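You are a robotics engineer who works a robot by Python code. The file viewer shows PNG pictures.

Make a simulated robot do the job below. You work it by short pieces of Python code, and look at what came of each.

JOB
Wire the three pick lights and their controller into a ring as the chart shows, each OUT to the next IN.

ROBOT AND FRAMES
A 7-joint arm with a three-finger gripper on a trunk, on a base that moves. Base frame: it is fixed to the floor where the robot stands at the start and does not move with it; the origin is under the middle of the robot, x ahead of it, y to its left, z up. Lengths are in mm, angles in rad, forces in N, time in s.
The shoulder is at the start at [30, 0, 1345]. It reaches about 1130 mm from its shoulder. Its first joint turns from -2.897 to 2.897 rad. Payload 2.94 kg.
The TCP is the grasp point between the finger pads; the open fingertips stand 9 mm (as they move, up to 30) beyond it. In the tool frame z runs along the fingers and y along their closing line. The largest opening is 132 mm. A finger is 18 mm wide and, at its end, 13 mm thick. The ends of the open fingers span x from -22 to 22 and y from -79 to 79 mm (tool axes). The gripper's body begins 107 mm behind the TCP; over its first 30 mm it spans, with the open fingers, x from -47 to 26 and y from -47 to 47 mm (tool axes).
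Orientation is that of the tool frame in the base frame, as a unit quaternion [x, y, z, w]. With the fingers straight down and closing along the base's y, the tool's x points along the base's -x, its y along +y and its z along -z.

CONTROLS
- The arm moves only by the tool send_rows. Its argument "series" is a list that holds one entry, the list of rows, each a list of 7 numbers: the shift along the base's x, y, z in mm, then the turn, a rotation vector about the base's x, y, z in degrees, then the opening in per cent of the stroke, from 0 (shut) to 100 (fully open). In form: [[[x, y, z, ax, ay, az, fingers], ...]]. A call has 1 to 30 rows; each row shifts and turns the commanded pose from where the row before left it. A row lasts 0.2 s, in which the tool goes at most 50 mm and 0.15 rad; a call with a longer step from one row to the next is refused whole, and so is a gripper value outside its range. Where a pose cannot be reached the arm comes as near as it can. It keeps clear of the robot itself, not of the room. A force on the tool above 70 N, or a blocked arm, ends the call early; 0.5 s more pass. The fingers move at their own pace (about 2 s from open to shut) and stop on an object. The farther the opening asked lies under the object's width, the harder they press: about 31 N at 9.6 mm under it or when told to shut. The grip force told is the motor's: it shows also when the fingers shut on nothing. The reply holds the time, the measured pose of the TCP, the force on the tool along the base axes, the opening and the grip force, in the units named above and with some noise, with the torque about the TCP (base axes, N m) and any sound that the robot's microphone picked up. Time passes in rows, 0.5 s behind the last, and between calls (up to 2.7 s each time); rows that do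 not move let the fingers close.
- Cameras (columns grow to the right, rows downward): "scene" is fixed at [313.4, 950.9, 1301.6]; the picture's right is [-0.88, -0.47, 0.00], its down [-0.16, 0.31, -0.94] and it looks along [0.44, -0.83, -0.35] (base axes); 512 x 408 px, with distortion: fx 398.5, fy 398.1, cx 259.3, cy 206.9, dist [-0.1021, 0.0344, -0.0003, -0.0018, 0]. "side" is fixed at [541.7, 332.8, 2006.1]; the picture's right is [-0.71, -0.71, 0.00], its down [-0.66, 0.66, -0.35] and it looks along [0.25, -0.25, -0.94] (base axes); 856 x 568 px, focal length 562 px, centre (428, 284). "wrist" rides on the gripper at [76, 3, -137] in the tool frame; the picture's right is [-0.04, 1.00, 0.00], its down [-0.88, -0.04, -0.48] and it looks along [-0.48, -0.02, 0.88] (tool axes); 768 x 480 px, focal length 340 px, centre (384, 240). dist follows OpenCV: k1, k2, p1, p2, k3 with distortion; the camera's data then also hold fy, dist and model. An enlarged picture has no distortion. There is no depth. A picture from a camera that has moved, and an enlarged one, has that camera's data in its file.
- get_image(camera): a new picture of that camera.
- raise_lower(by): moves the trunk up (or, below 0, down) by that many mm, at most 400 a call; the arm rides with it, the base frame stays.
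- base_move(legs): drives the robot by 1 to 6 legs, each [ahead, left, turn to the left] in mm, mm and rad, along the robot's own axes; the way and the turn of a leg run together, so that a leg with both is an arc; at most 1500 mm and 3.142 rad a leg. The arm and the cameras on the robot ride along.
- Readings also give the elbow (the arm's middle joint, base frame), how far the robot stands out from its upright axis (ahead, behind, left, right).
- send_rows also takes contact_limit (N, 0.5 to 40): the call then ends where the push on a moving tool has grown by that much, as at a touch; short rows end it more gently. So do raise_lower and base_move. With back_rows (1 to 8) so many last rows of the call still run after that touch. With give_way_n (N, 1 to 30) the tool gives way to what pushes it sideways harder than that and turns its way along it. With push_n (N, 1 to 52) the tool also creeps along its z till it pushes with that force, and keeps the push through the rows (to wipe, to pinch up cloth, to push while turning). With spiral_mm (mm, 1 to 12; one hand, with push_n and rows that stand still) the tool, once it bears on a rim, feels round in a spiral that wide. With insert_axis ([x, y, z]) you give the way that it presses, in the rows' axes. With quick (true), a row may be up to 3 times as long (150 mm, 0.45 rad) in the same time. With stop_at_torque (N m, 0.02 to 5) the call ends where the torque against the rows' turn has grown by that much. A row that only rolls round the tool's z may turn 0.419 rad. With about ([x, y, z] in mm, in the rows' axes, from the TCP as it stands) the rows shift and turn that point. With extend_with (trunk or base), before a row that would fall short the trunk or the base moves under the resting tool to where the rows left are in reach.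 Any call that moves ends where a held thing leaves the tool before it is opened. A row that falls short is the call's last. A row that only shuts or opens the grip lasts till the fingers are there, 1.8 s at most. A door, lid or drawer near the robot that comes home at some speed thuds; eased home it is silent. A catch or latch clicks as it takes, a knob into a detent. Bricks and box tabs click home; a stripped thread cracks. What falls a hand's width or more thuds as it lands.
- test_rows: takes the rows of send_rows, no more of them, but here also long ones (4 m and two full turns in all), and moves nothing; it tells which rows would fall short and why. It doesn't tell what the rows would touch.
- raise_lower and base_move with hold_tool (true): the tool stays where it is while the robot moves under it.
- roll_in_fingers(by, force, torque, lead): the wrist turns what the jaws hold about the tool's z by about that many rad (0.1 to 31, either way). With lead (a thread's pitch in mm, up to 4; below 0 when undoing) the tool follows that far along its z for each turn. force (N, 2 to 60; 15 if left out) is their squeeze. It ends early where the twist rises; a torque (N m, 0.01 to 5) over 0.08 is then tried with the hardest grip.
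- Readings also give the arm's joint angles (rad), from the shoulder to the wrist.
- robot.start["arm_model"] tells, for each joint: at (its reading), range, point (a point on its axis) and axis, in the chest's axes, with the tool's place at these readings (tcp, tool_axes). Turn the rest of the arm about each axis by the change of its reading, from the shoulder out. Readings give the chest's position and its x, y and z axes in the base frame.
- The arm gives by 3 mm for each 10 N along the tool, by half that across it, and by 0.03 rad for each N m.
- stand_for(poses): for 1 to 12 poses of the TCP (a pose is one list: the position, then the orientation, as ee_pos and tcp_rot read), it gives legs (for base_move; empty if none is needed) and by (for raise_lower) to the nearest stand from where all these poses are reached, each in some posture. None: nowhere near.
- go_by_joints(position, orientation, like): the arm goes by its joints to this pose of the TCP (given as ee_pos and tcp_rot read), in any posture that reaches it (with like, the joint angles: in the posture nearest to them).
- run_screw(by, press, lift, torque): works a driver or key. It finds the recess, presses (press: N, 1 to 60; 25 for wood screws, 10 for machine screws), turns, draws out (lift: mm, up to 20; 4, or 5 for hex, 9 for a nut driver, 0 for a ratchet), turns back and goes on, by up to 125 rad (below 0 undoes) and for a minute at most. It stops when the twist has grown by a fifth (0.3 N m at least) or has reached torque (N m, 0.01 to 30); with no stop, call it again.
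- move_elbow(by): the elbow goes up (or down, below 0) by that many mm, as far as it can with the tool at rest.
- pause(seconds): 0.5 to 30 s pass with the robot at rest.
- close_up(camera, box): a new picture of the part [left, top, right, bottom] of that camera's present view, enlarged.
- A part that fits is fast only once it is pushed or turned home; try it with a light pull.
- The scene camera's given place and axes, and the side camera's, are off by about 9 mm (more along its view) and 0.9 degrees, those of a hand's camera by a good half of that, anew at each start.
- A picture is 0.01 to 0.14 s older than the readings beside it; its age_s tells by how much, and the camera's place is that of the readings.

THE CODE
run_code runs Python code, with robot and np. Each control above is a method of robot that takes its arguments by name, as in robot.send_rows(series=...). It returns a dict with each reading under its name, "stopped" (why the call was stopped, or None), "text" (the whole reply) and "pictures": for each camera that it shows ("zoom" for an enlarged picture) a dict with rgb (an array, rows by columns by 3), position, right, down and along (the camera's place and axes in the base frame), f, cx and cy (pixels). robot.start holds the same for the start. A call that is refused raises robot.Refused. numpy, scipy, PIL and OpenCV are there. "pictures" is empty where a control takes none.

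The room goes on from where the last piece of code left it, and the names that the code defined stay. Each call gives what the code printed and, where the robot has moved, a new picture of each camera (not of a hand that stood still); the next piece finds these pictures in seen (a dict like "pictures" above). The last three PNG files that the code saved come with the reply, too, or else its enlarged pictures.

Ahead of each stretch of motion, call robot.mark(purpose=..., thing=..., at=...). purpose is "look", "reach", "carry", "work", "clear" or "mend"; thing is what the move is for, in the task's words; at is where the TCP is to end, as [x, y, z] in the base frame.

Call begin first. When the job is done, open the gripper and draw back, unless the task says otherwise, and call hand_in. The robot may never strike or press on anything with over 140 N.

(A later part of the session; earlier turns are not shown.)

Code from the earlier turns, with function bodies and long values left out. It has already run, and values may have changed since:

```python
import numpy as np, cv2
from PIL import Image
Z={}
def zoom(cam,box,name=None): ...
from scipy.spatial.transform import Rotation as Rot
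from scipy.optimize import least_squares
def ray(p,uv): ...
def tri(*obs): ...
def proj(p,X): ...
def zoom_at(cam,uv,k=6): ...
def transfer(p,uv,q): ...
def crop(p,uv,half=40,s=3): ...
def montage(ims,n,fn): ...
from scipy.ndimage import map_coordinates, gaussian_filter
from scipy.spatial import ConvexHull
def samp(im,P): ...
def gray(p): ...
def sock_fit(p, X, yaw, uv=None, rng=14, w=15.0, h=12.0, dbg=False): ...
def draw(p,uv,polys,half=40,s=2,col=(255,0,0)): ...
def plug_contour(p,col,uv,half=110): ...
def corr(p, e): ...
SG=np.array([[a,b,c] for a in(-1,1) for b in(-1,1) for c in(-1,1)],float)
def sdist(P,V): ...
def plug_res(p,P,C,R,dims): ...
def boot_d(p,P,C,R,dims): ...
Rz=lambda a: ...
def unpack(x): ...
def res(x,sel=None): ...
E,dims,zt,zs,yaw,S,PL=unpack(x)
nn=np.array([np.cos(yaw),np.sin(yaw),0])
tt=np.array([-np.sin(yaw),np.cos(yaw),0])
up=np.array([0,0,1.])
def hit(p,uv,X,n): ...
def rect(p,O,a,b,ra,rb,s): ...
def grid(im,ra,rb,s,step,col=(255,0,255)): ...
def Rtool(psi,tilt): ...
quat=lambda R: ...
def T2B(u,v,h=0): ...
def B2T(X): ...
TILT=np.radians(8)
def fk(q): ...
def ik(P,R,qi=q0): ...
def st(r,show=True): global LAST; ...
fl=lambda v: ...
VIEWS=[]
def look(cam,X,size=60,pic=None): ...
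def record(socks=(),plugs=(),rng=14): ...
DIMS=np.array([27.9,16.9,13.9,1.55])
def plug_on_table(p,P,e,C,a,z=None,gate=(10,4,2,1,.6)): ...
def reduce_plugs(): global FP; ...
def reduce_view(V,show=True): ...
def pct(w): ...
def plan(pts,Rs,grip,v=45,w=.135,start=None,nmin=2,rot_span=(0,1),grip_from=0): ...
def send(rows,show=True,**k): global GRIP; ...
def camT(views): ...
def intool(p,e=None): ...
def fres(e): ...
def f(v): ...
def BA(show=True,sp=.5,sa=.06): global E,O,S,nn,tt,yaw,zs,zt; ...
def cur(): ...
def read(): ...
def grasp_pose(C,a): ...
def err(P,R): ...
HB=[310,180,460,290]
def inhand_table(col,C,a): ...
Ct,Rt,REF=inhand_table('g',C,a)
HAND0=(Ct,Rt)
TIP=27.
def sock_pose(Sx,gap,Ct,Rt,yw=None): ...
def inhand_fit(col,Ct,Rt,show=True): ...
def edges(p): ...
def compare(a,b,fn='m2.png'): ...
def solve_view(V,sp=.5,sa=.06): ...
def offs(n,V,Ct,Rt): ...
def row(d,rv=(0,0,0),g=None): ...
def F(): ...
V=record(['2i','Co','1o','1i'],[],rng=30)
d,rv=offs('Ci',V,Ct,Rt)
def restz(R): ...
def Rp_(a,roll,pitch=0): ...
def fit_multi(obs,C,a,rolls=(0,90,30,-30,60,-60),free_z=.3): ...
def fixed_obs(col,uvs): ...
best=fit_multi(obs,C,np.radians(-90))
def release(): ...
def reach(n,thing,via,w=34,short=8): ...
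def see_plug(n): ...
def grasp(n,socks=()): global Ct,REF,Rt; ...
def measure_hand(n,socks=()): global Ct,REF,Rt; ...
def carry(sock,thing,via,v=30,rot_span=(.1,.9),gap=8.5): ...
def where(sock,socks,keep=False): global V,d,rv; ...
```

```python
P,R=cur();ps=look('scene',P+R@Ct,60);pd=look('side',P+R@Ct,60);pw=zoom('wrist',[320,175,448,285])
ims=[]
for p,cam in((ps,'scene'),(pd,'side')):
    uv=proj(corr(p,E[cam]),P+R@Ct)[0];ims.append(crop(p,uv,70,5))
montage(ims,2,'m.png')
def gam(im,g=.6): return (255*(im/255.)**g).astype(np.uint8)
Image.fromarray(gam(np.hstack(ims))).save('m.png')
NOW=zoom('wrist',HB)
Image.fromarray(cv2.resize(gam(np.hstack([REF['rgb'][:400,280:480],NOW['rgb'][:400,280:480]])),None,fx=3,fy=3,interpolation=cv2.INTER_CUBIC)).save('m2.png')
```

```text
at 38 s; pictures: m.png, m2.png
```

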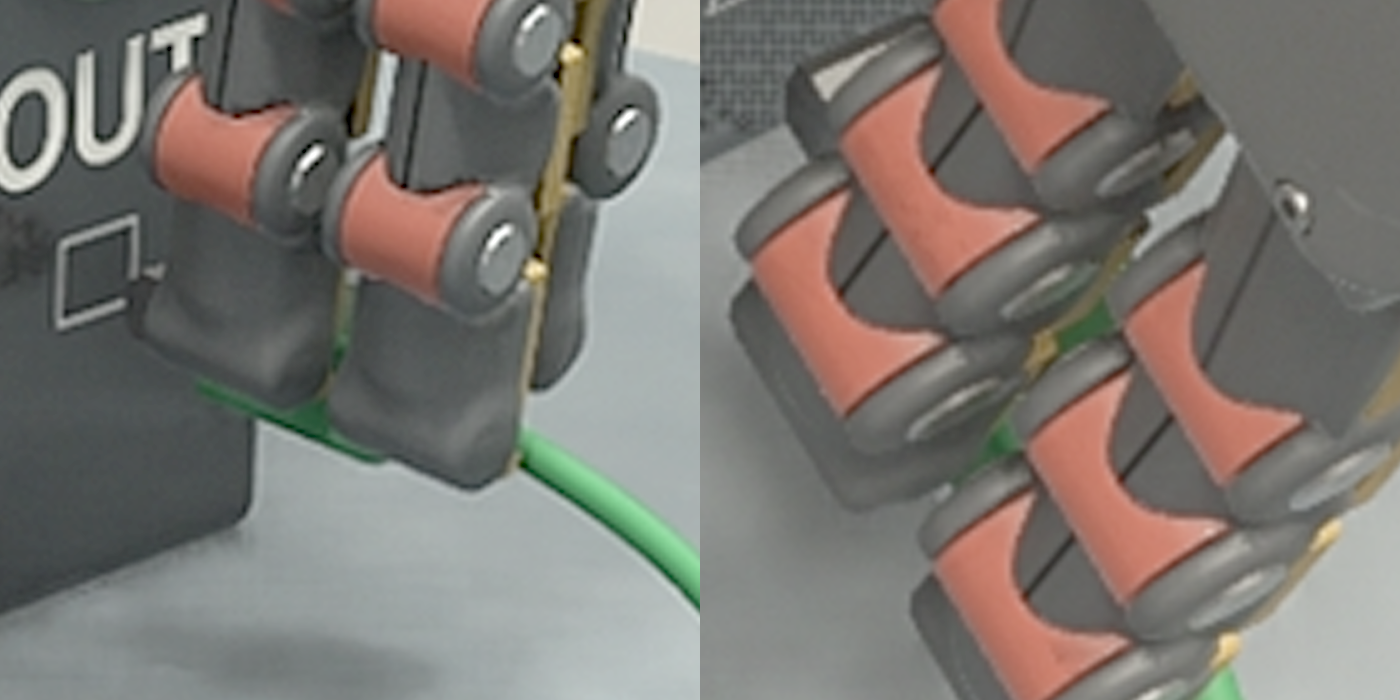

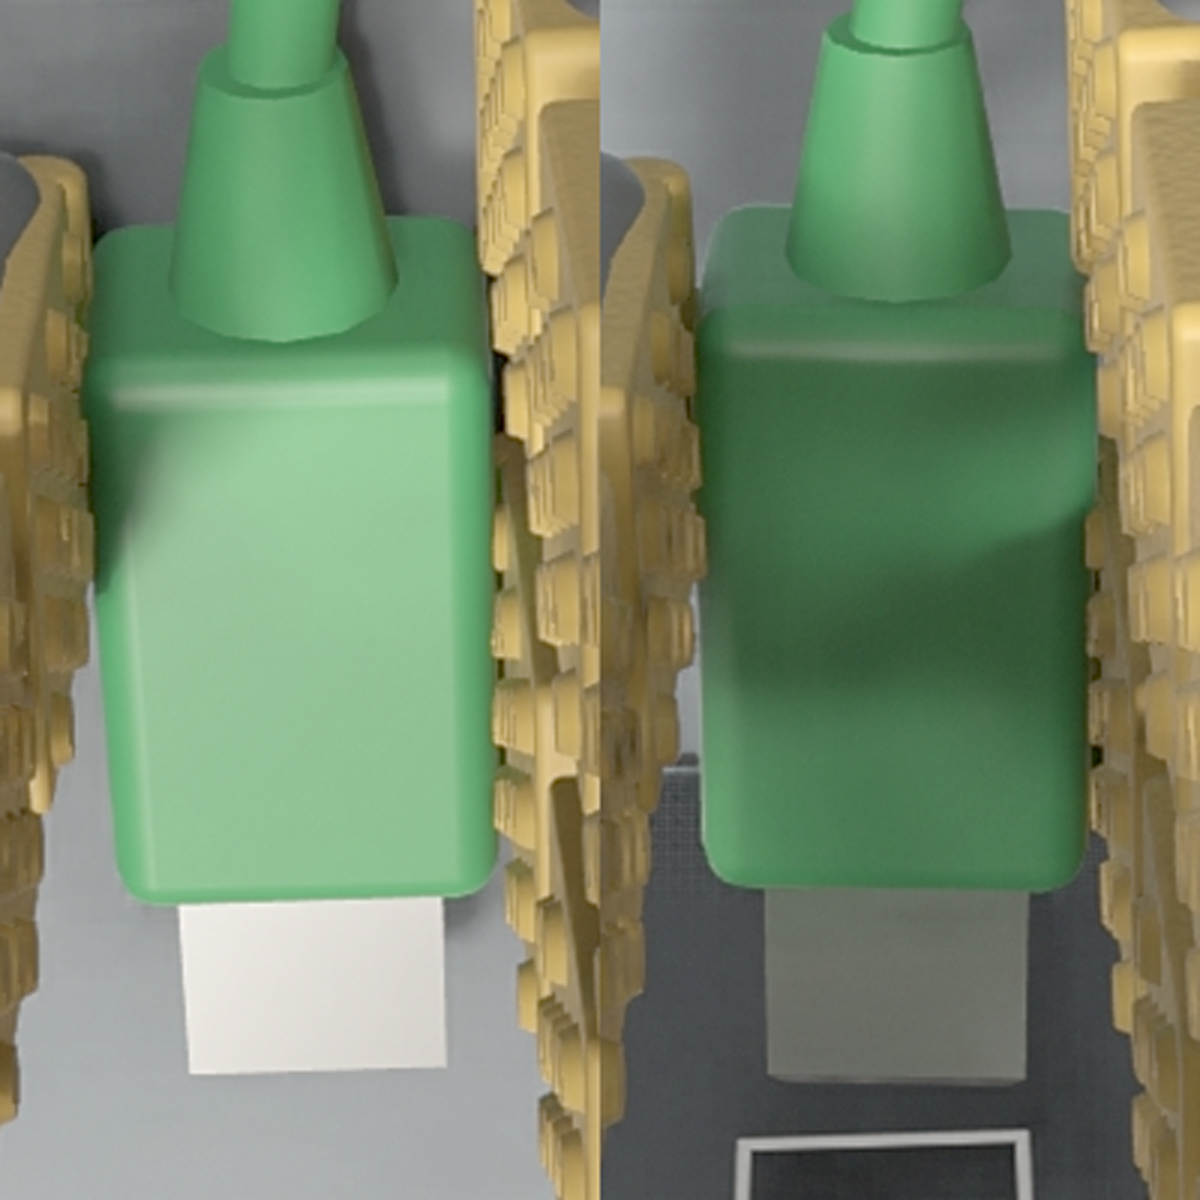

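```python
SH=dict(L=14.,W=8.5,H=7.,r=1.55,tw=6.,tl=25.2,br=5.,bl=25.,er=3.2)
def model_pts(sh):
    L,W,H,r=sh['L'],sh['W'],sh['H'],sh['r'];M=[]
    def add(g,P,T,out,rad): M.append((g,P,T,out,rad))
    for y in np.r_[np.linspace(-6.8,-5.3,5),np.linspace(5.3,6.8,5)]: add(0,[-L+r,y,-H+r],[0,1,0],[-1,0,-1],r)
    for y in np.linspace(-6.5,6.5,14): add(1,[L-r,y,H-r],[0,1,0],[1,0,1],r)
    for s in(-1,1):
        for x_ in np.linspace(2 if s<0 else 8,12,8 if s<0 else 3): add(2,[x_,s*(W-r),H-r],[1,0,0],[0,s,0],r)
        for x_ in np.linspace(17.5,24,10): add(3,[x_,s*sh['tw'],4],[1,0,0],[0,s,0],0)
        for t in np.linspace(.45,.9,7): add(7,[-L-t*(sh['bl']-L),s*(sh['br']+t*(sh['er']-sh['br'])),0],[L-sh['bl'],s*(sh['er']-sh['br']),0],[0,s,0],0)
    for y in np.linspace(-4.5,4.5,10): add(4,[sh['tl'],y,4],[0,1,0],[1,0,0],0)
    for t in np.radians(np.linspace(-70,70,21)):
        add(5,[-L,sh['br']*np.sin(t),sh['br']*np.cos(t)],[0,np.cos(t),-np.sin(t)],[0,np.sin(t),np.cos(t)],0)
    for t in np.radians(np.linspace(-45,45,11)):
        add(6,[-sh['bl'],sh['er']*np.sin(t),sh['er']*np.cos(t)],[0,np.cos(t),-np.sin(t)],[0,np.sin(t),np.cos(t)],0)
    return [np.array([m[i] for m in M],float) for i in range(5)]
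def model_uv(q,C,R,sh):
    g,P,T,out,rad=model_pts(sh);X=C+P@R.T;u=proj(q,X);t=proj(q,X+.01*T@R.T)-u;t/=np.linalg.norm(t,axis=1,keepdims=True)
    n=np.c_[t[:,1],-t[:,0]];n*=np.sign(((proj(q,X+.01*out@R.T)-u)*n).sum(1))[:,None]
    return u+n*(rad*q['f']/((X-q['position'])@q['along']))[:,None],n,g
def find_edges(p,u,n,g,rng):
    im=gaussian_filter(np.sqrt(p['rgb'].astype(float)+5),(.6,.6,0));o=np.arange(-rng-1,rng+1.01,.1);t=np.c_[-n[:,1],n[:,0]]
    PP=u[:,None]+o[None,:,None]*n[:,None]
    D=np.stack([np.mean([samp(im[...,c],PP+n[:,None]*.6+t[:,None]*k)-samp(im[...,c],PP-n[:,None]*.6+t[:,None]*k) for k in(-1,0,1)],0) for c in range(3)],-1)
    m=np.linalg.norm(D,axis=2);m[g==6]=np.clip(D[g==6].sum(2),0,None)/1.7
    i=(m*np.exp(-.5*(o/rng)**2)).argmax(1);w=np.clip(m-.6*m[np.arange(len(i)),i][:,None],0,None)*(np.abs(o-o[i][:,None])<1.5)+1e-12
    return u+n*((w*o).sum(1)/w.sum(1))[:,None],m[np.arange(len(i)),i]
def upd(C,R,v): return C+R@v[:3],R@Rot.from_rotvec(np.radians(v[3:6])).as_matrix()
def track(p,C,R,v0=None,rngs=(6,4,2.5,1.5,1.5),skip=(),sh=None):
    q=intool(p);v=np.zeros(6) if v0 is None else np.array(v0,float);sh=sh or SH
    for rng in rngs:
        u,n,g=model_uv(q,*upd(C,R,v),sh);e,m=find_edges(p,u,n,g,rng);w=np.clip(m/.35,0,1)*~np.isin(g,skip)
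        o=least_squares(lambda v:np.r_[((model_uv(q,*upd(C,R,v),sh)[0]-e)*n).sum(1)*w,v/[5,5,3,3,30,30]],v,loss='soft_l1',f_scale=.3);v=o.x
    rs=((model_uv(q,*upd(C,R,v),sh)[0]-e)*n).sum(1)
    return v,o.cost,{int(k):round(float(np.median(rs[g==k])),2) for k in np.unique(g)},e
def show_fit(p,C,R,e=None):
    im=np.ascontiguousarray(cv2.resize(gam(p['rgb'][:400,280:480]),None,fx=3,fy=3,interpolation=cv2.INTER_CUBIC))
    for u in model_uv(intool(p),C,R,SH)[0]: cv2.circle(im,tuple(np.int32((u-[280,0])*3)),2,(255,0,0),-1)
    if e is not None:
        for u in e: cv2.circle(im,tuple(np.int32((u-[280,0])*3)),1,(0,0,255),-1)
    return im
# shape from the two on-table references
keys=['L','W','tw','tl','br','bl','er'];refs=[(Z['ref_gL'],*HAND0),(REF,Ct,Rt)]
v=np.r_[[SH[k] for k in keys],np.zeros(8)]
def rp(v,i): a=v[7+4*i:11+4*i];return upd(*refs[i][1:],np.array([a[0],a[1],a[2],0,0,a[3]]))
for rng in (6,3,1.5):
    sh={**SH,**dict(zip(keys,v))};ob=[]
    for i,(p,_,_) in enumerate(refs):
        u,n,g=model_uv(intool(p),*rp(v,i),sh);e,m=find_edges(p,u,n,g,rng);ob.append((e,n,np.clip(m/.35,0,1)))
    def f(v):
        sh={**SH,**dict(zip(keys,v))}
        return np.concatenate([((model_uv(intool(refs[i][0]),*rp(v,i),sh)[0]-e)*n).sum(1)*w for i,(e,n,w) in enumerate(ob)]+[[(v[9]+v[13])*30,v[9]]])
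    o=least_squares(f,v,loss='soft_l1',f_scale=.3);v=o.x
SH.update(dict(zip(keys,v)));print(v,o.cost)
Cr,Rr=rp(v,1);ims=[show_fit(REF,Cr,Rr,ob[1][0])]
for v0,skip in (([-.7,0,0,0,-8,-2.5],(4,)),([-.7,0,0,0,-8,-2.5],())):
    vv,c,rs,e=track(NOW,Cr,Rr,v0,skip=skip);print(vv,c,rs);ims.append(show_fit(NOW,*upd(Cr,Rr,vv),e))
montage(ims,3,'m.png')
```

```text
[13.8   8.41  5.91 25.14  4.52 24.05  3.06 -0.39  0.1   0.42  0.14  0.28  0.01 -0.42  0.55] 9.959609154752627
[ 0.6   0.07 -2.11  1.48 -6.09 -2.16] 6.04250647671655 {0: 0.15, 1: 0.18, 2: -0.36, 3: -0.15, 4: -1.38, 5: -0.01, 6: -0.07, 7: -0.65}
[ 0.48  0.07 -1.81  1.33 -6.35 -2.18] 8.181329287628996 {0: -0.13, 1: 0.82, 2: -0.22, 3: -0.03, 4: -0.46, 5: -0.03, 6: -0.33, 7: -0.59}
at 38 s; pictures: m.png
```

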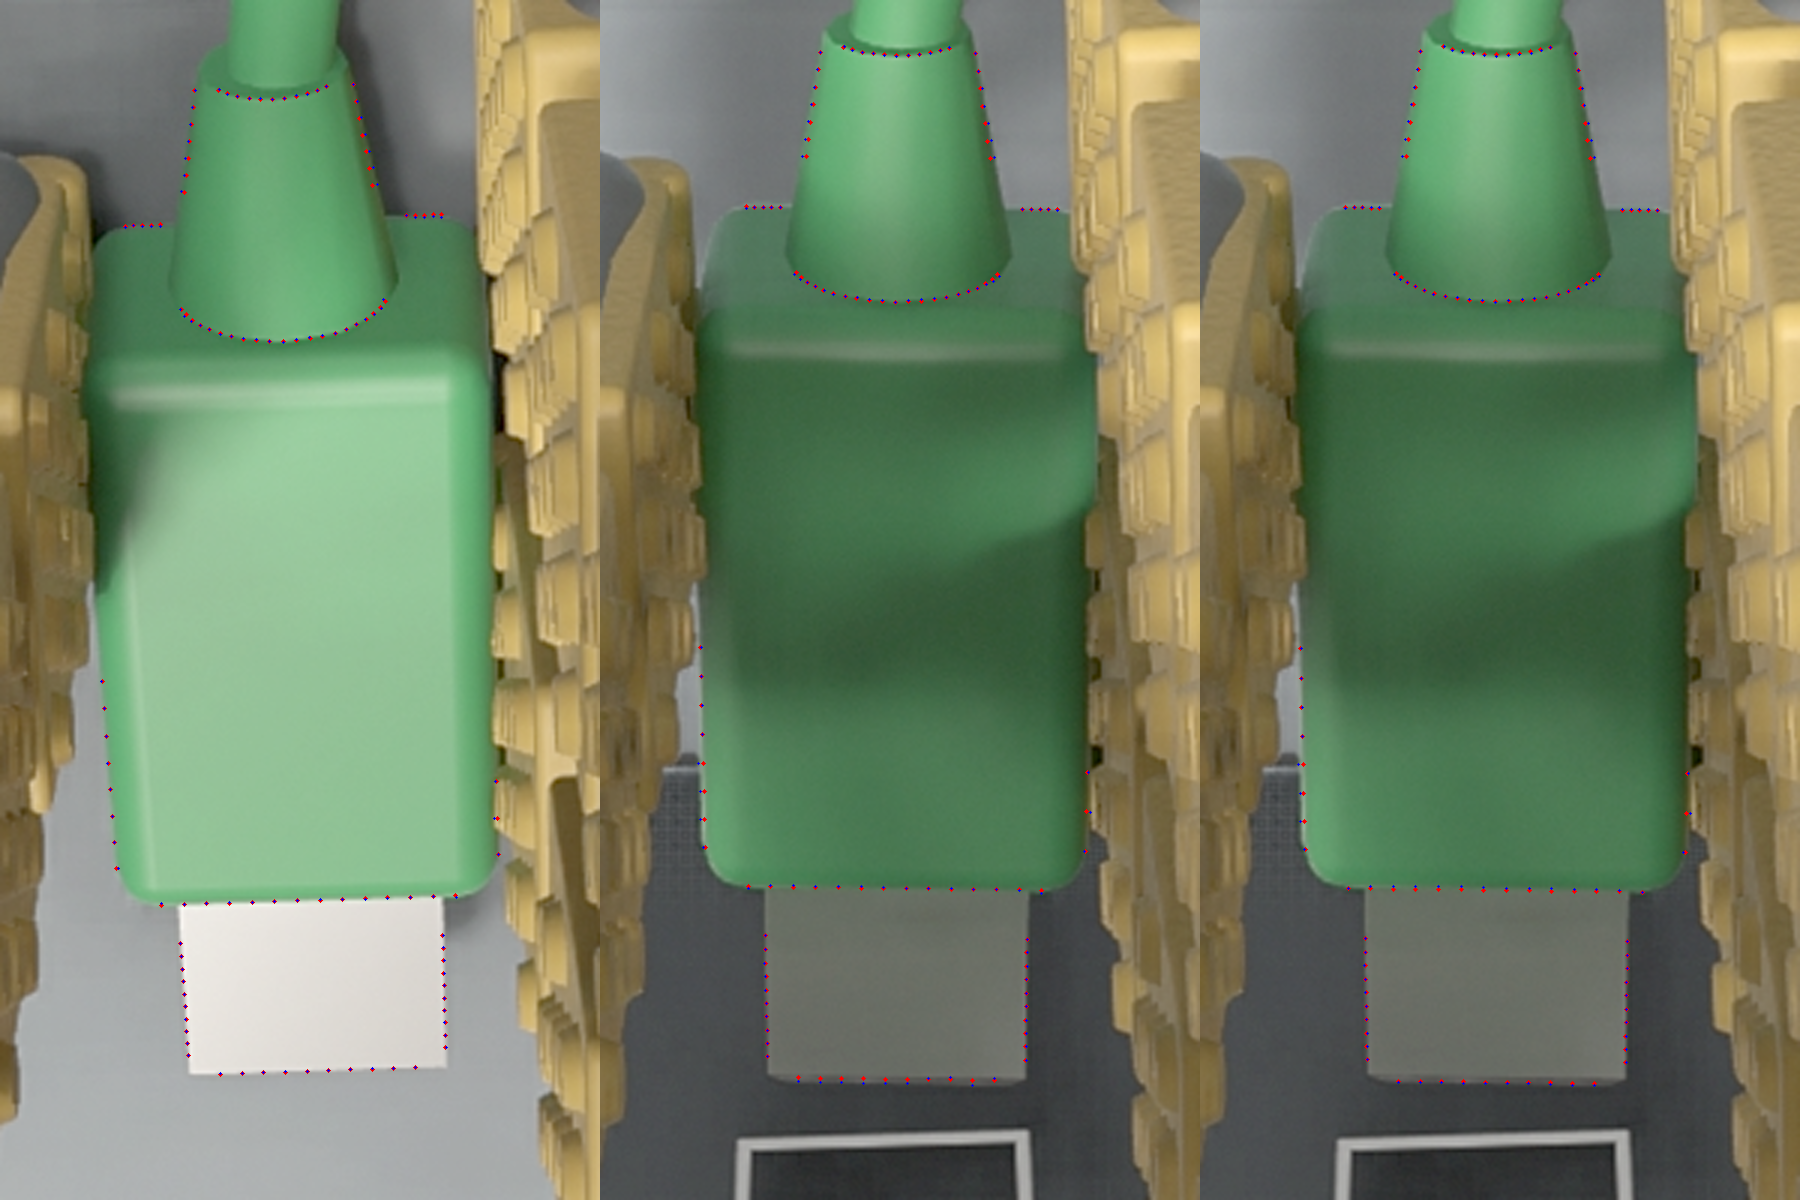

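```python
def true_pose(V):
    q=corr(V['pic'],E['wrist']+V['e']);qt=intool(V['pic']);R=np.c_[q['right'],q['down'],q['along']]@np.c_[qt['right'],qt['down'],qt['along']].T
    return q['position']-R@qt['position'],R
TIPV=np.array([[x_,a*y,b*z] for x_,y,z in((14,6,4),(25.1,6,4),(27,4.8,2.8)) for a in(-1,1) for b in(-1,1)])
sph=np.random.RandomState(0).randn(300,3);sph/=np.linalg.norm(sph,axis=1,keepdims=True)
BODYV=((SG*(DIMS[:3]/2-DIMS[3]))[:,None]+sph*DIMS[3]).reshape(-1,3)
def hull(q,X): u=proj(q,X);return u[ConvexHull(u).vertices]
def overlay(p,cam,Pt,Rt_,C,R,half=50,s=6,sock=None):
    q=corr(p,E[cam]);W=lambda X:Pt+(C+X@R.T)@Rt_.T
    polys=[hull(q,W(BODYV)),hull(q,W(TIPV))]
    if sock: polys.append(proj(q,[S[sock]+a*7*tt+b*5*up for a,b in((1,1),(-1,1),(-1,-1),(1,-1))]))
    polys.append(proj(q,[Pt+Rt_@[x_,8.5,z] for x_,z in((22,10),(22,29.6))]))
    p2=dict(p);p2['rgb']=gam(p['rgb'])
    return draw(p2,proj(q,Pt+Rt_@Ct)[0],polys,half,s)
Pt,Rt_=true_pose(V)
v1=track(NOW,Cr,Rr,[-.7,0,0,0,-8,-2.5],skip=(4,))[0]
ims=[]
for p,cam in((ps,'scene'),(pd,'side')):
    for vv in (v1,np.array([-.8,0,0,0,-5,-2.2])): ims.append(overlay(p,cam,Pt,Rt_,*upd(Cr,Rr,vv),half=70,s=5,sock='3o'))
montage(ims,2,'m.png')
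```

```text
at 38 s; pictures: m.png
```

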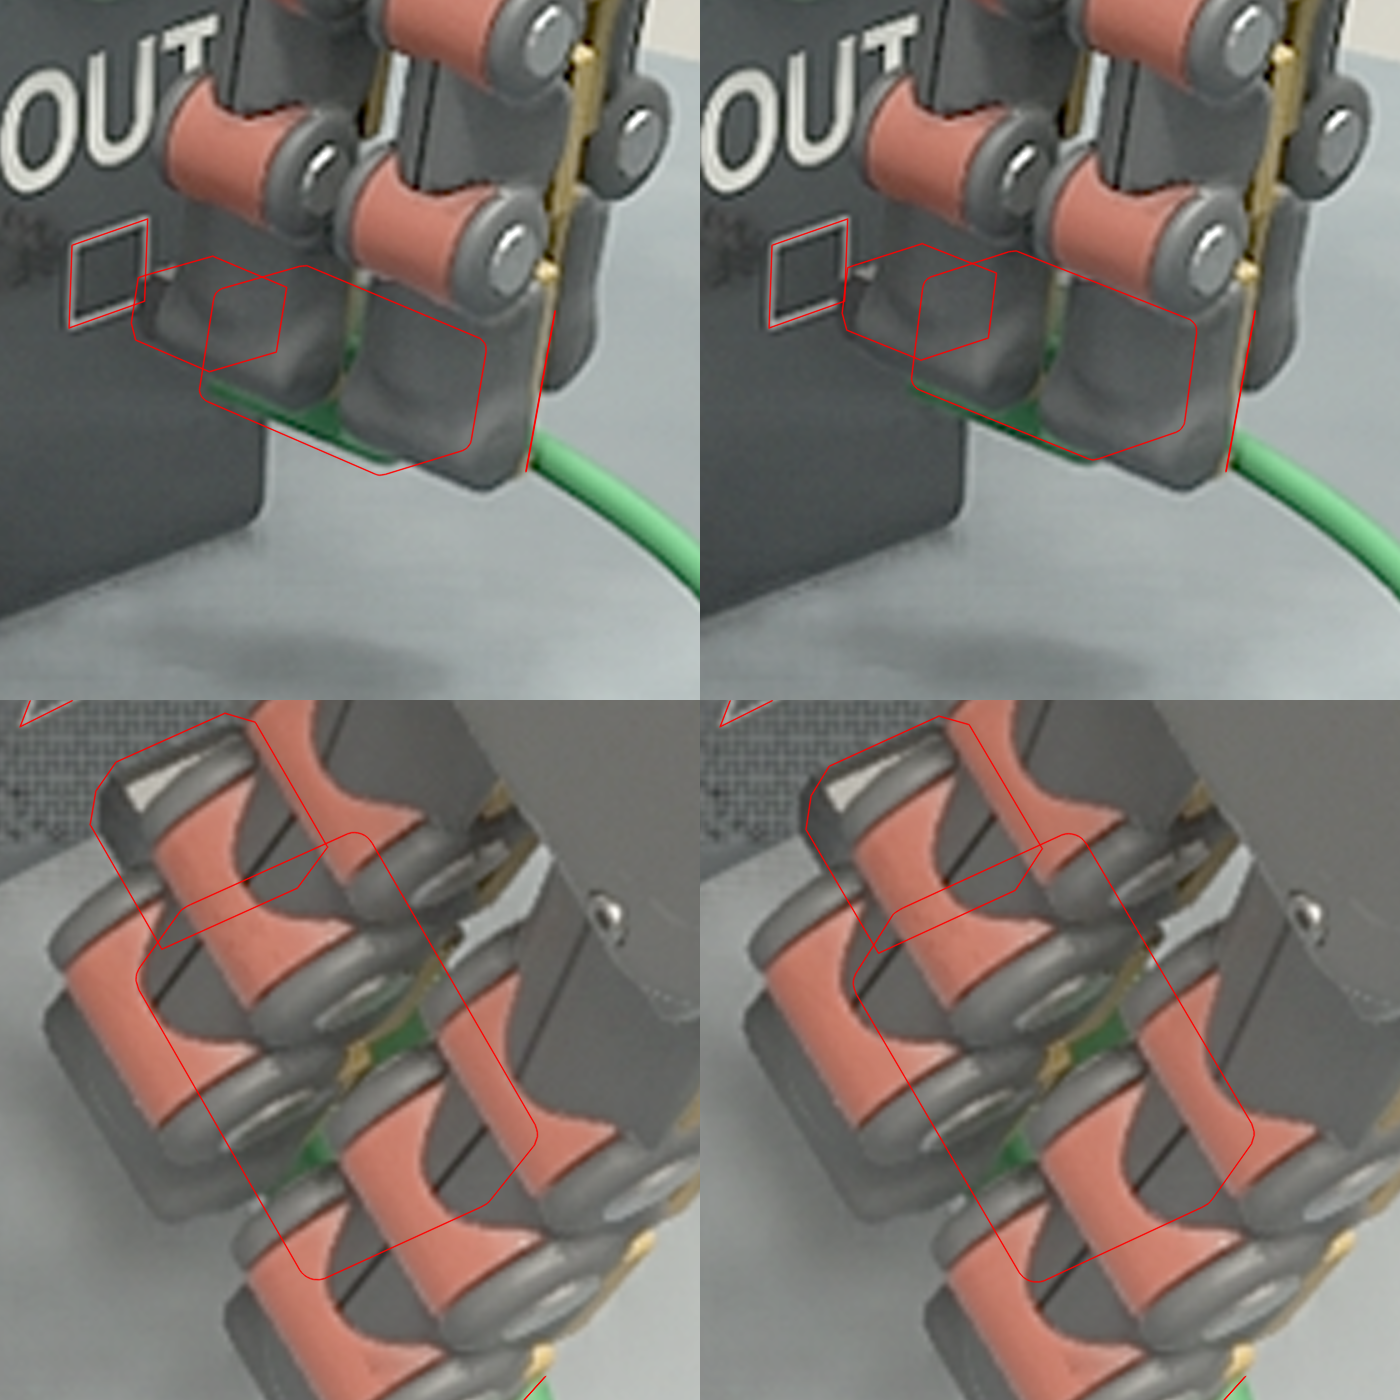

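```python
obsd=[];ims=[]
for cam,n in (('side','1o'),('side','2o'),('scene','2o'),('wrist','3o')):
    X=S[n]+up*52;p=look(cam,X,50);q=corr(p,E[cam]+(V['e'] if cam=='wrist' else 0));uv=proj(q,X)[0]
    rgb=p['rgb'].astype(np.float32);f_=(rgb[...,1]-np.maximum(rgb[...,0],rgb[...,2]))
    cs,_=cv2.findContours((cv2.resize(f_,None,fx=3,fy=3)>14).astype(np.uint8),cv2.RETR_EXTERNAL,cv2.CHAIN_APPROX_NONE)
    c=max(cs,key=lambda c:cv2.pointPolygonTest(c,(float(uv[0]*3),float(uv[1]*3)),True));P=(c[:,0]+.5)/3;P=P[::max(1,len(P)//100)]
    obsd.append((p,q,n,P,uv))
aa=np.linspace(0,2*np.pi,48,endpoint=False)
def dome(v,n,kind):
    r,h1,h2,du,dz=v;pts=[(1,0)]+[(s,h1+h2*(np.sqrt(1-s*s) if kind else 1-s*s)) for s in np.cos(np.linspace(0,1.5,14))]
    return np.concatenate([S[n]+up*dz+tt*du-nn*h+r*s*(np.cos(aa)[:,None]*tt+np.sin(aa)[:,None]*up) for s,h in pts])
for kind in(0,1):
    o=least_squares(lambda v:np.concatenate([sdist(P,proj(q,dome(v,n,kind)))/(q['f']/((S[n]-q['position'])@q['along'])) for p,q,n,P,uv in obsd]),[17,2,5,0,52],loss='soft_l1',f_scale=.2)
    print(kind,o.x,o.cost)
    for p,q,n,P,uv in obsd:
        h=np.abs(P-uv).max()*1.2;ims.append(cv2.resize(draw(p,uv,[hull(q,dome(o.x,n,kind))],h,150/h),(300,300)))
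montage(ims,4,'m.png')
p=look('scene',S['3o']+up*35-nn*20,110);Image.fromarray(cv2.resize(gam(p['rgb']),None,fx=2,fy=2,interpolation=cv2.INTER_CUBIC)).save('m2.png')
```

```text
0 [17.28  1.69  5.84  2.03 51.85] 43.71442699959721
1 [17.4   0.57  5.52  1.96 51.74] 43.2036752637842
at 38 s; pictures: m.png, m2.png
```

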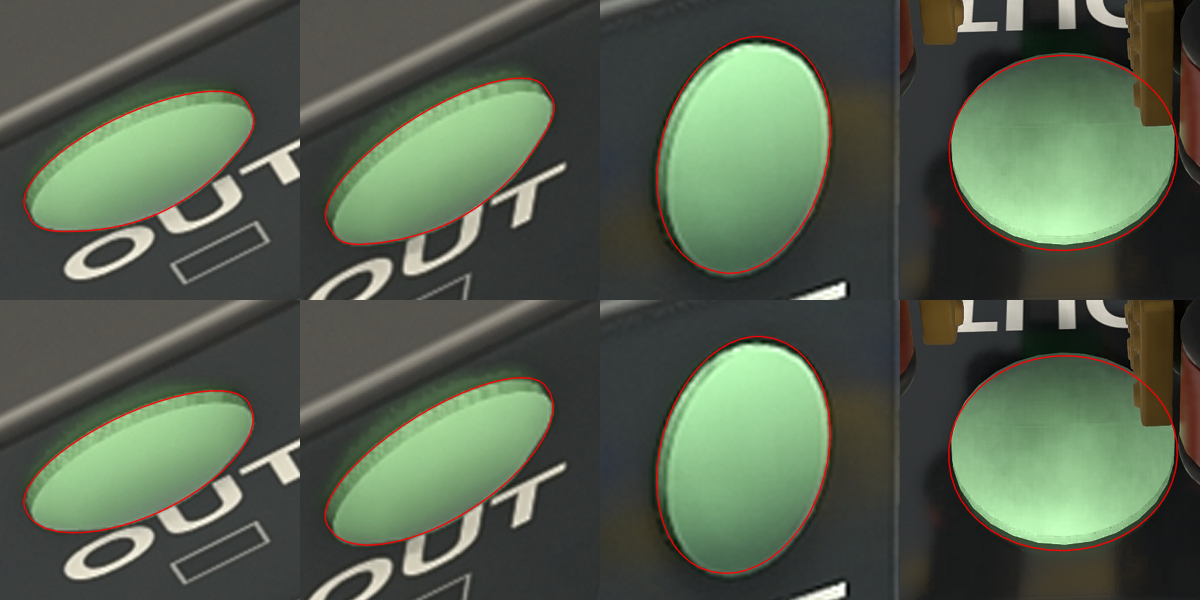

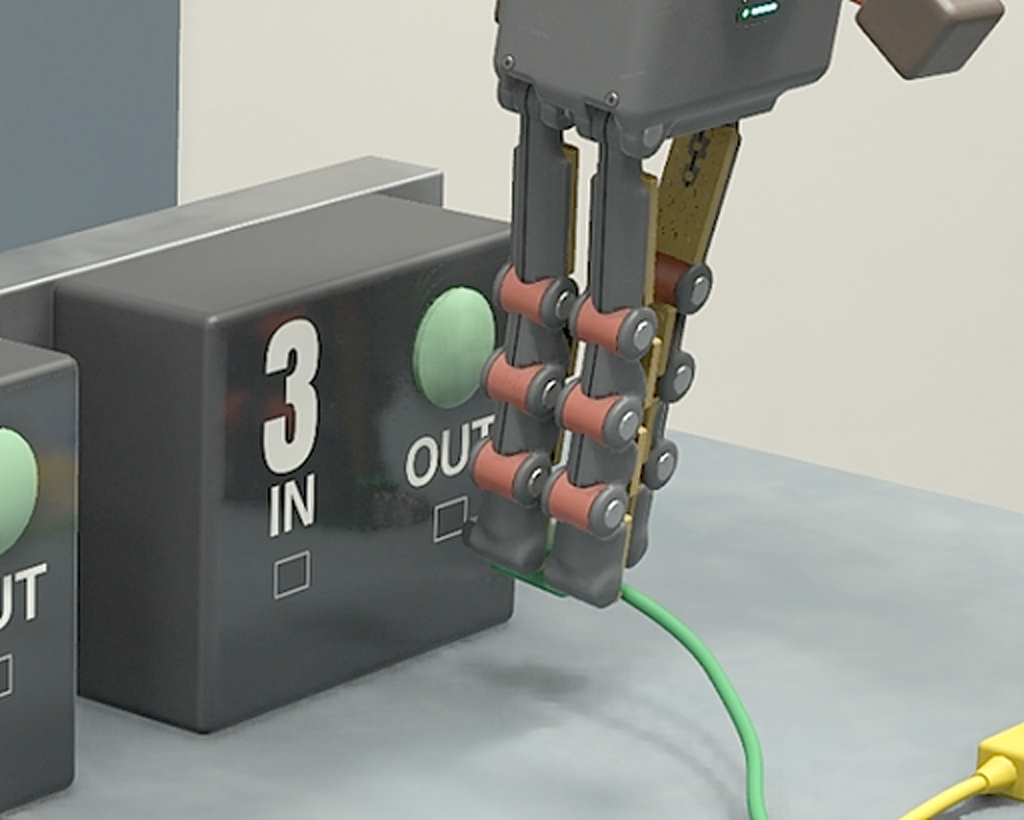

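```python
CtA,RtA=Ct.copy(),Rt.copy()
vm=(v1+np.array([-.8,0,0,0,-5,-2.2]))/2;vm[4]=-5.8
Ct,Rt=upd(Cr,Rr,vm);d,rv=offs('3o',V,Ct,Rt)
P,R=V['pose'];tipv=R@(Ct+Rt[:,0]*TIP)
turn=-rv-tt*np.radians(1.2);m=-d-nn*1.5
robot.mark(purpose='work',thing="green lead's plug into LIGHT 3 OUT",at=fl(sock_pose(S['3o'],-13.5,CtA,RtA)[0]))
r=send([row(m/4,turn/4)]*4,about=fl(tipv))
REFA=REF;REF=NOW
where('3o',['3i','2o'])
```

```text
tip-socket left,ahead,up [ 0.98 -9.29  0.69] rot about ahead,left,up [ 0.95 -6.25 -1.92]
time: 39.1 | ee_pos: [749.1, -263.0, 916.4] | tcp_rot: [0.126, 0.992, -0.007, 0.021] | wrist_force: [0.2, -0.3, 0.7] | moment: [-0.02, 0.0, 0.01] | gripper_width: 16.9 | finger_force: 31.2 | joint angles: [0.798, 0.689, 0.471, 1.187, 0.026, 0.747, -0.562] | joints allow a turn about the tool's z of: [3.491, -2.443]
3i [-7.34  2.82] 0.86
2o [-8.3   2.13] 0.69
view e [ 0.64 -0.29 -0.07  0.01  0.02  0.03] cost 0.51
tip-socket left,ahead,up [ 0.34 -2.09 -0.75] rot about ahead,left,up [ 0.02 -0.74  0.02]
at 39 s; pictures: scene, wrist, side, m.png, m2.png
```

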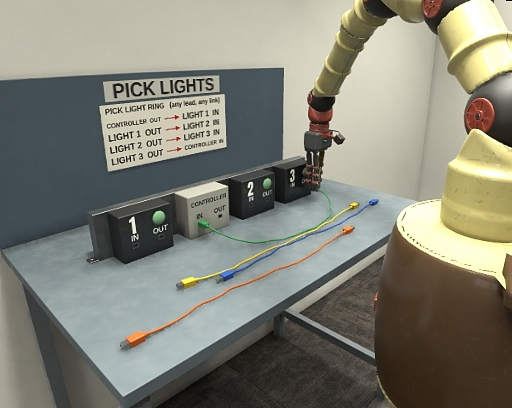

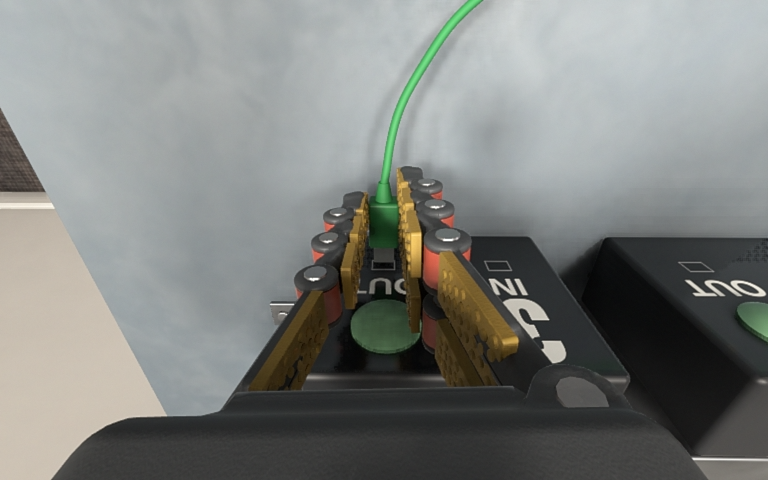

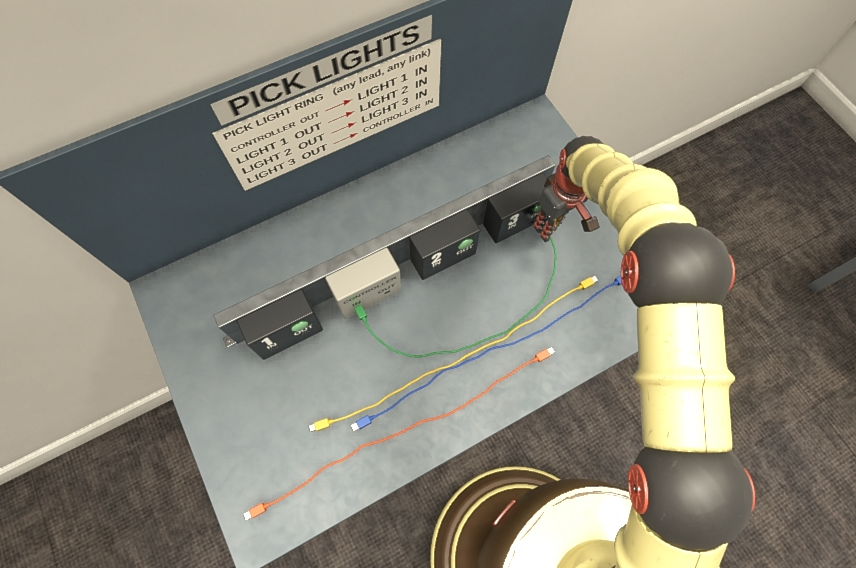

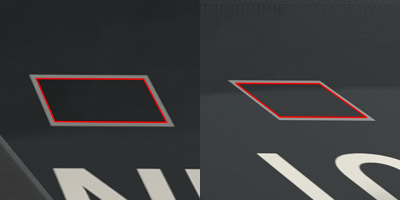

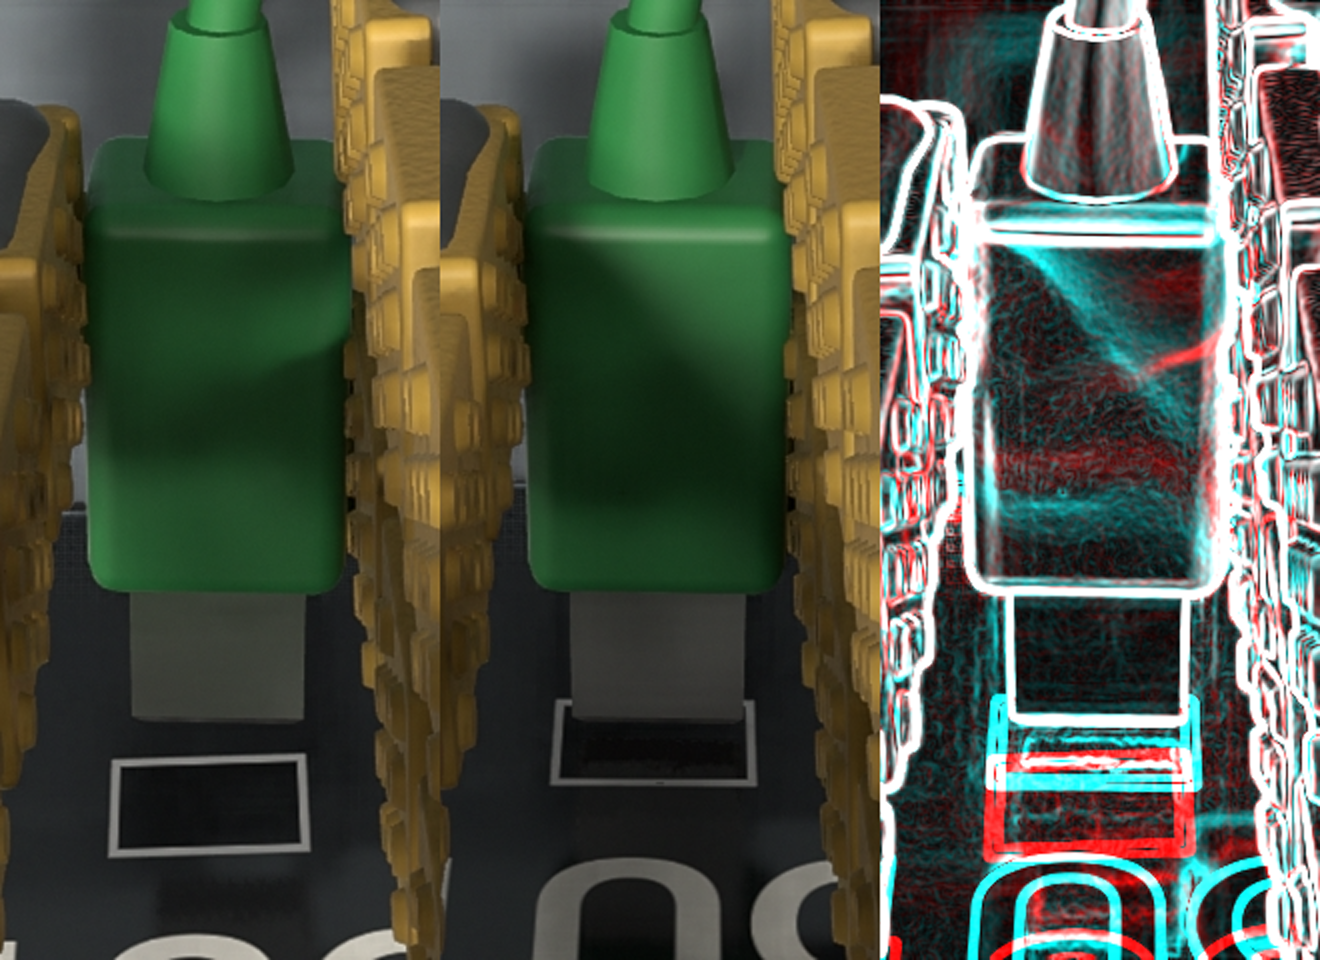

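```python
P,R=V['pose'];piv=R@np.array([-6.5,0,27.])
rows=[row(-tt*.3+up*.6+nn*1.4)]+[row(nn*1.8)]*4+[row(nn*.6,-tt*np.radians(1.3))]*4
r=send(rows,contact_limit=12,about=fl(piv));print('F left,ahead,up',F())
where('3o',['3i','2o'])
Pt,Rt_=true_pose(V);print('tilt',np.degrees(np.arcsin(Rt_[:,2]@nn)))
print(track(zoom('wrist',HB),Cr,Rr,vm*.5,skip=(3,4))[:3])
```

```text
time: 41.2 | ee_pos: [755.9, -265.4, 915.5] | tcp_rot: [0.126, 0.99, -0.015, 0.063] | wrist_force: [-4.8, 0.7, -2.6] | moment: [0.02, 0.18, -0.03] | gripper_width: 16.9 | finger_force: 31.1 | joint angles: [0.806, 0.661, 0.499, 1.213, 0.093, 0.649, -0.627] | joints allow a turn about the tool's z of: [3.491, -2.269]
F left,ahead,up [-0.71 -4.8  -2.6 ]
3i [-1.1   6.05] 0.82
2o [0.72 6.42] 0.66
view e [ 0.22 -0.51  0.27  0.02 -0.01 -0.02] cost 0.35
tip-socket left,ahead,up [-0.12  7.06  0.61] rot about ahead,left,up [-0.04 -5.53  0.15]
tilt 7.374863798152564
(array([ 0.61, -0.05, -2.12,  0.96, -5.94, -2.37]), np.float64(6.2181159069280305), {0: 0.18, 1: 0.12, 2: -0.43, 3: -1.5, 4: 0.55, 5: 0.1, 6: -0.13, 7: -0.76})
at 41 s; pictures: scene, wrist, side, m.png, m2.png
```

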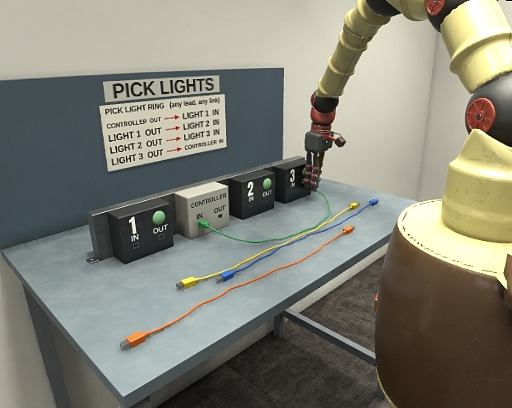

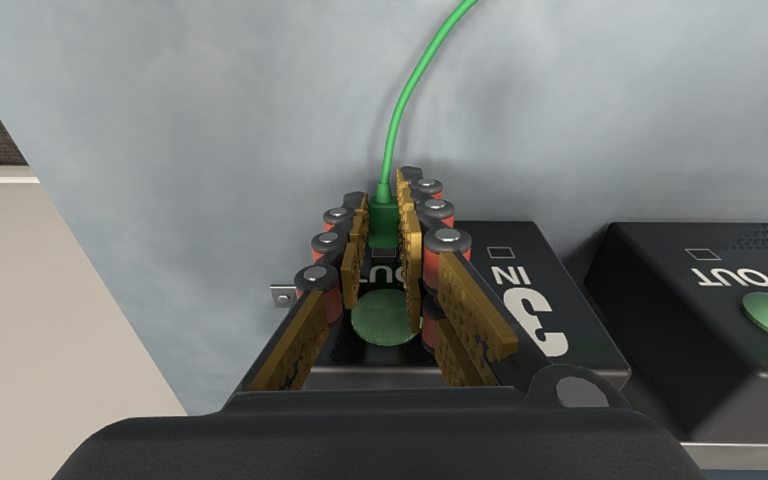

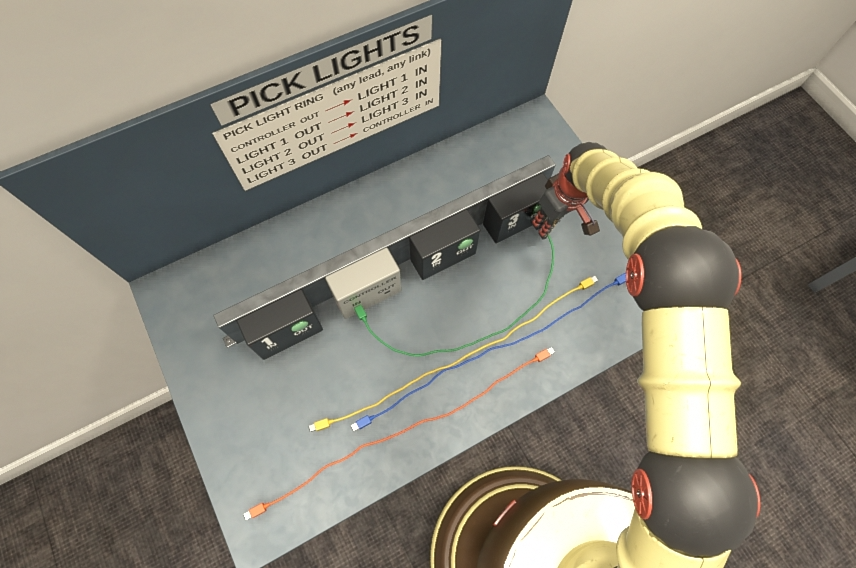

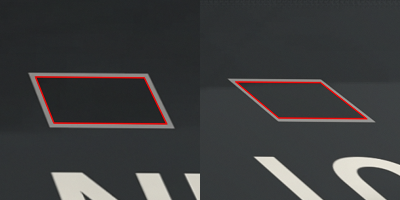

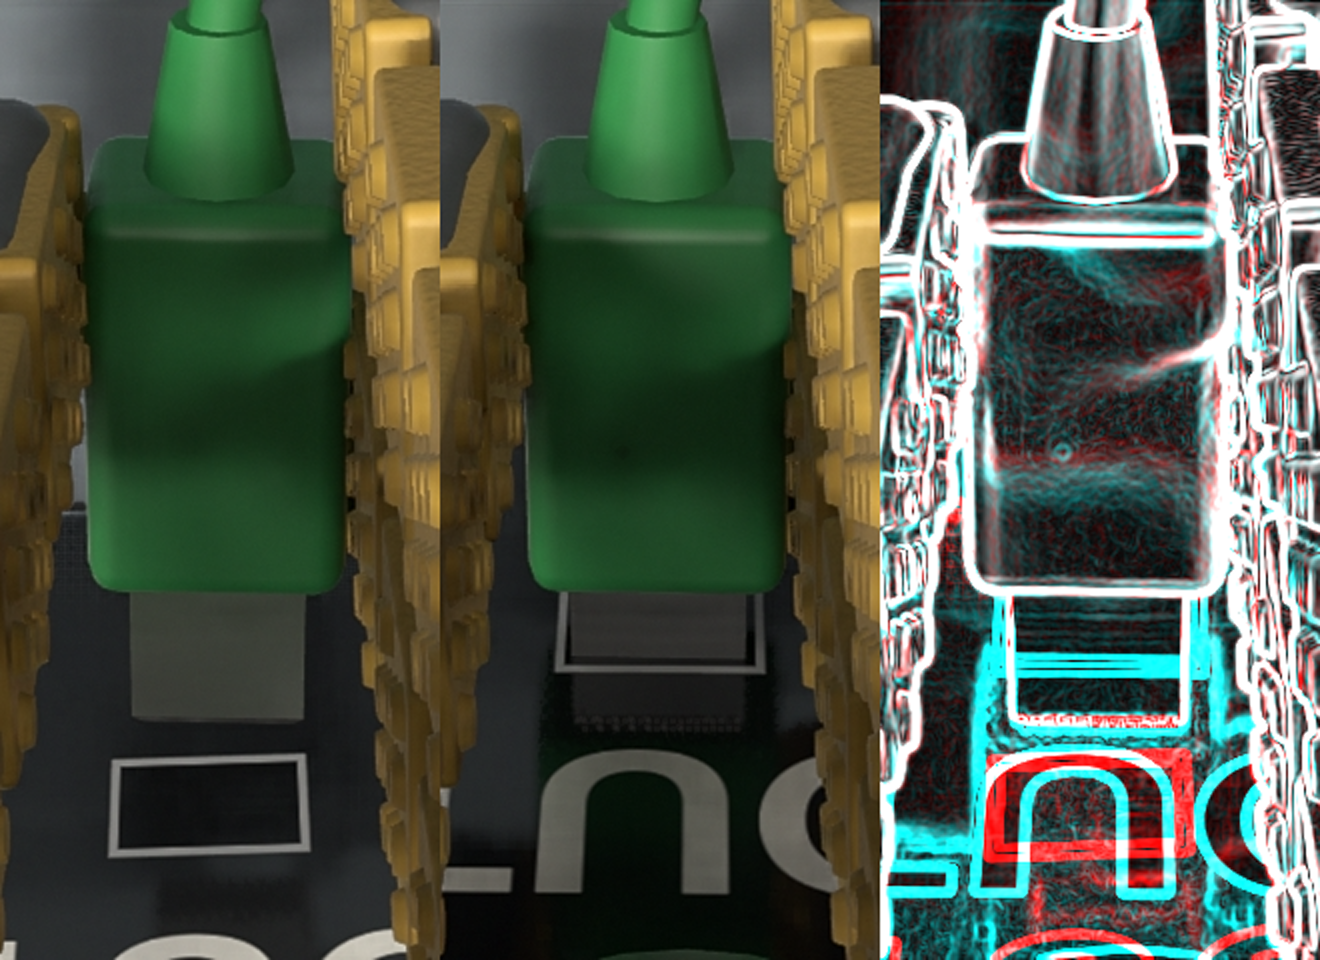

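```python
r=send([row(nn*1.0+up*.05,-tt*np.radians(.08))]*13,contact_limit=20,about=fl(piv));print('F left,ahead,up',F())
where('3o',['3i','2o'])
Pt,Rt_=true_pose(V);print('tilt',np.degrees(np.arcsin(Rt_[:,2]@nn)))
print(track(zoom('wrist',HB),Cr,Rr,vm*.5,skip=(3,4))[:3])
```

```text
time: 44.0 | ee_pos: [760.9, -268.4, 915.6] | tcp_rot: [0.126, 0.99, -0.012, 0.063] | wrist_force: [-20.8, 5.7, 1.5] | moment: [0.2, 0.56, 0.02] | gripper_width: 16.9 | finger_force: 30.5 | joint angles: [0.803, 0.684, 0.487, 1.187, 0.098, 0.67, -0.621] | joints allow a turn about the tool's z of: [3.491, -2.269] | heard: snap
F left,ahead,up [ -0.52 -21.56   1.5 ]
3i [ 1.88 16.31] 0.76
2o [-0.47 14.51] 0.6
view e [-0.34 -1.49 -0.35  0.05  0.01  0.07] cost 2.69
tip-socket left,ahead,up [ 0.09 13.11  1.57] rot about ahead,left,up [ 0.31 -5.54  0.03]
tilt 7.388511293700217
(array([-0.5 ,  0.02, -0.35,  0.45, -4.6 , -2.06]), np.float64(6.202301033184548), {0: -0.14, 1: -0.12, 2: 0.08, 3: -0.02, 4: -0.28, 5: 0.47, 6: -0.75, 7: -0.48})
at 44 s; pictures: scene, wrist, side, m.png, m2.png
```

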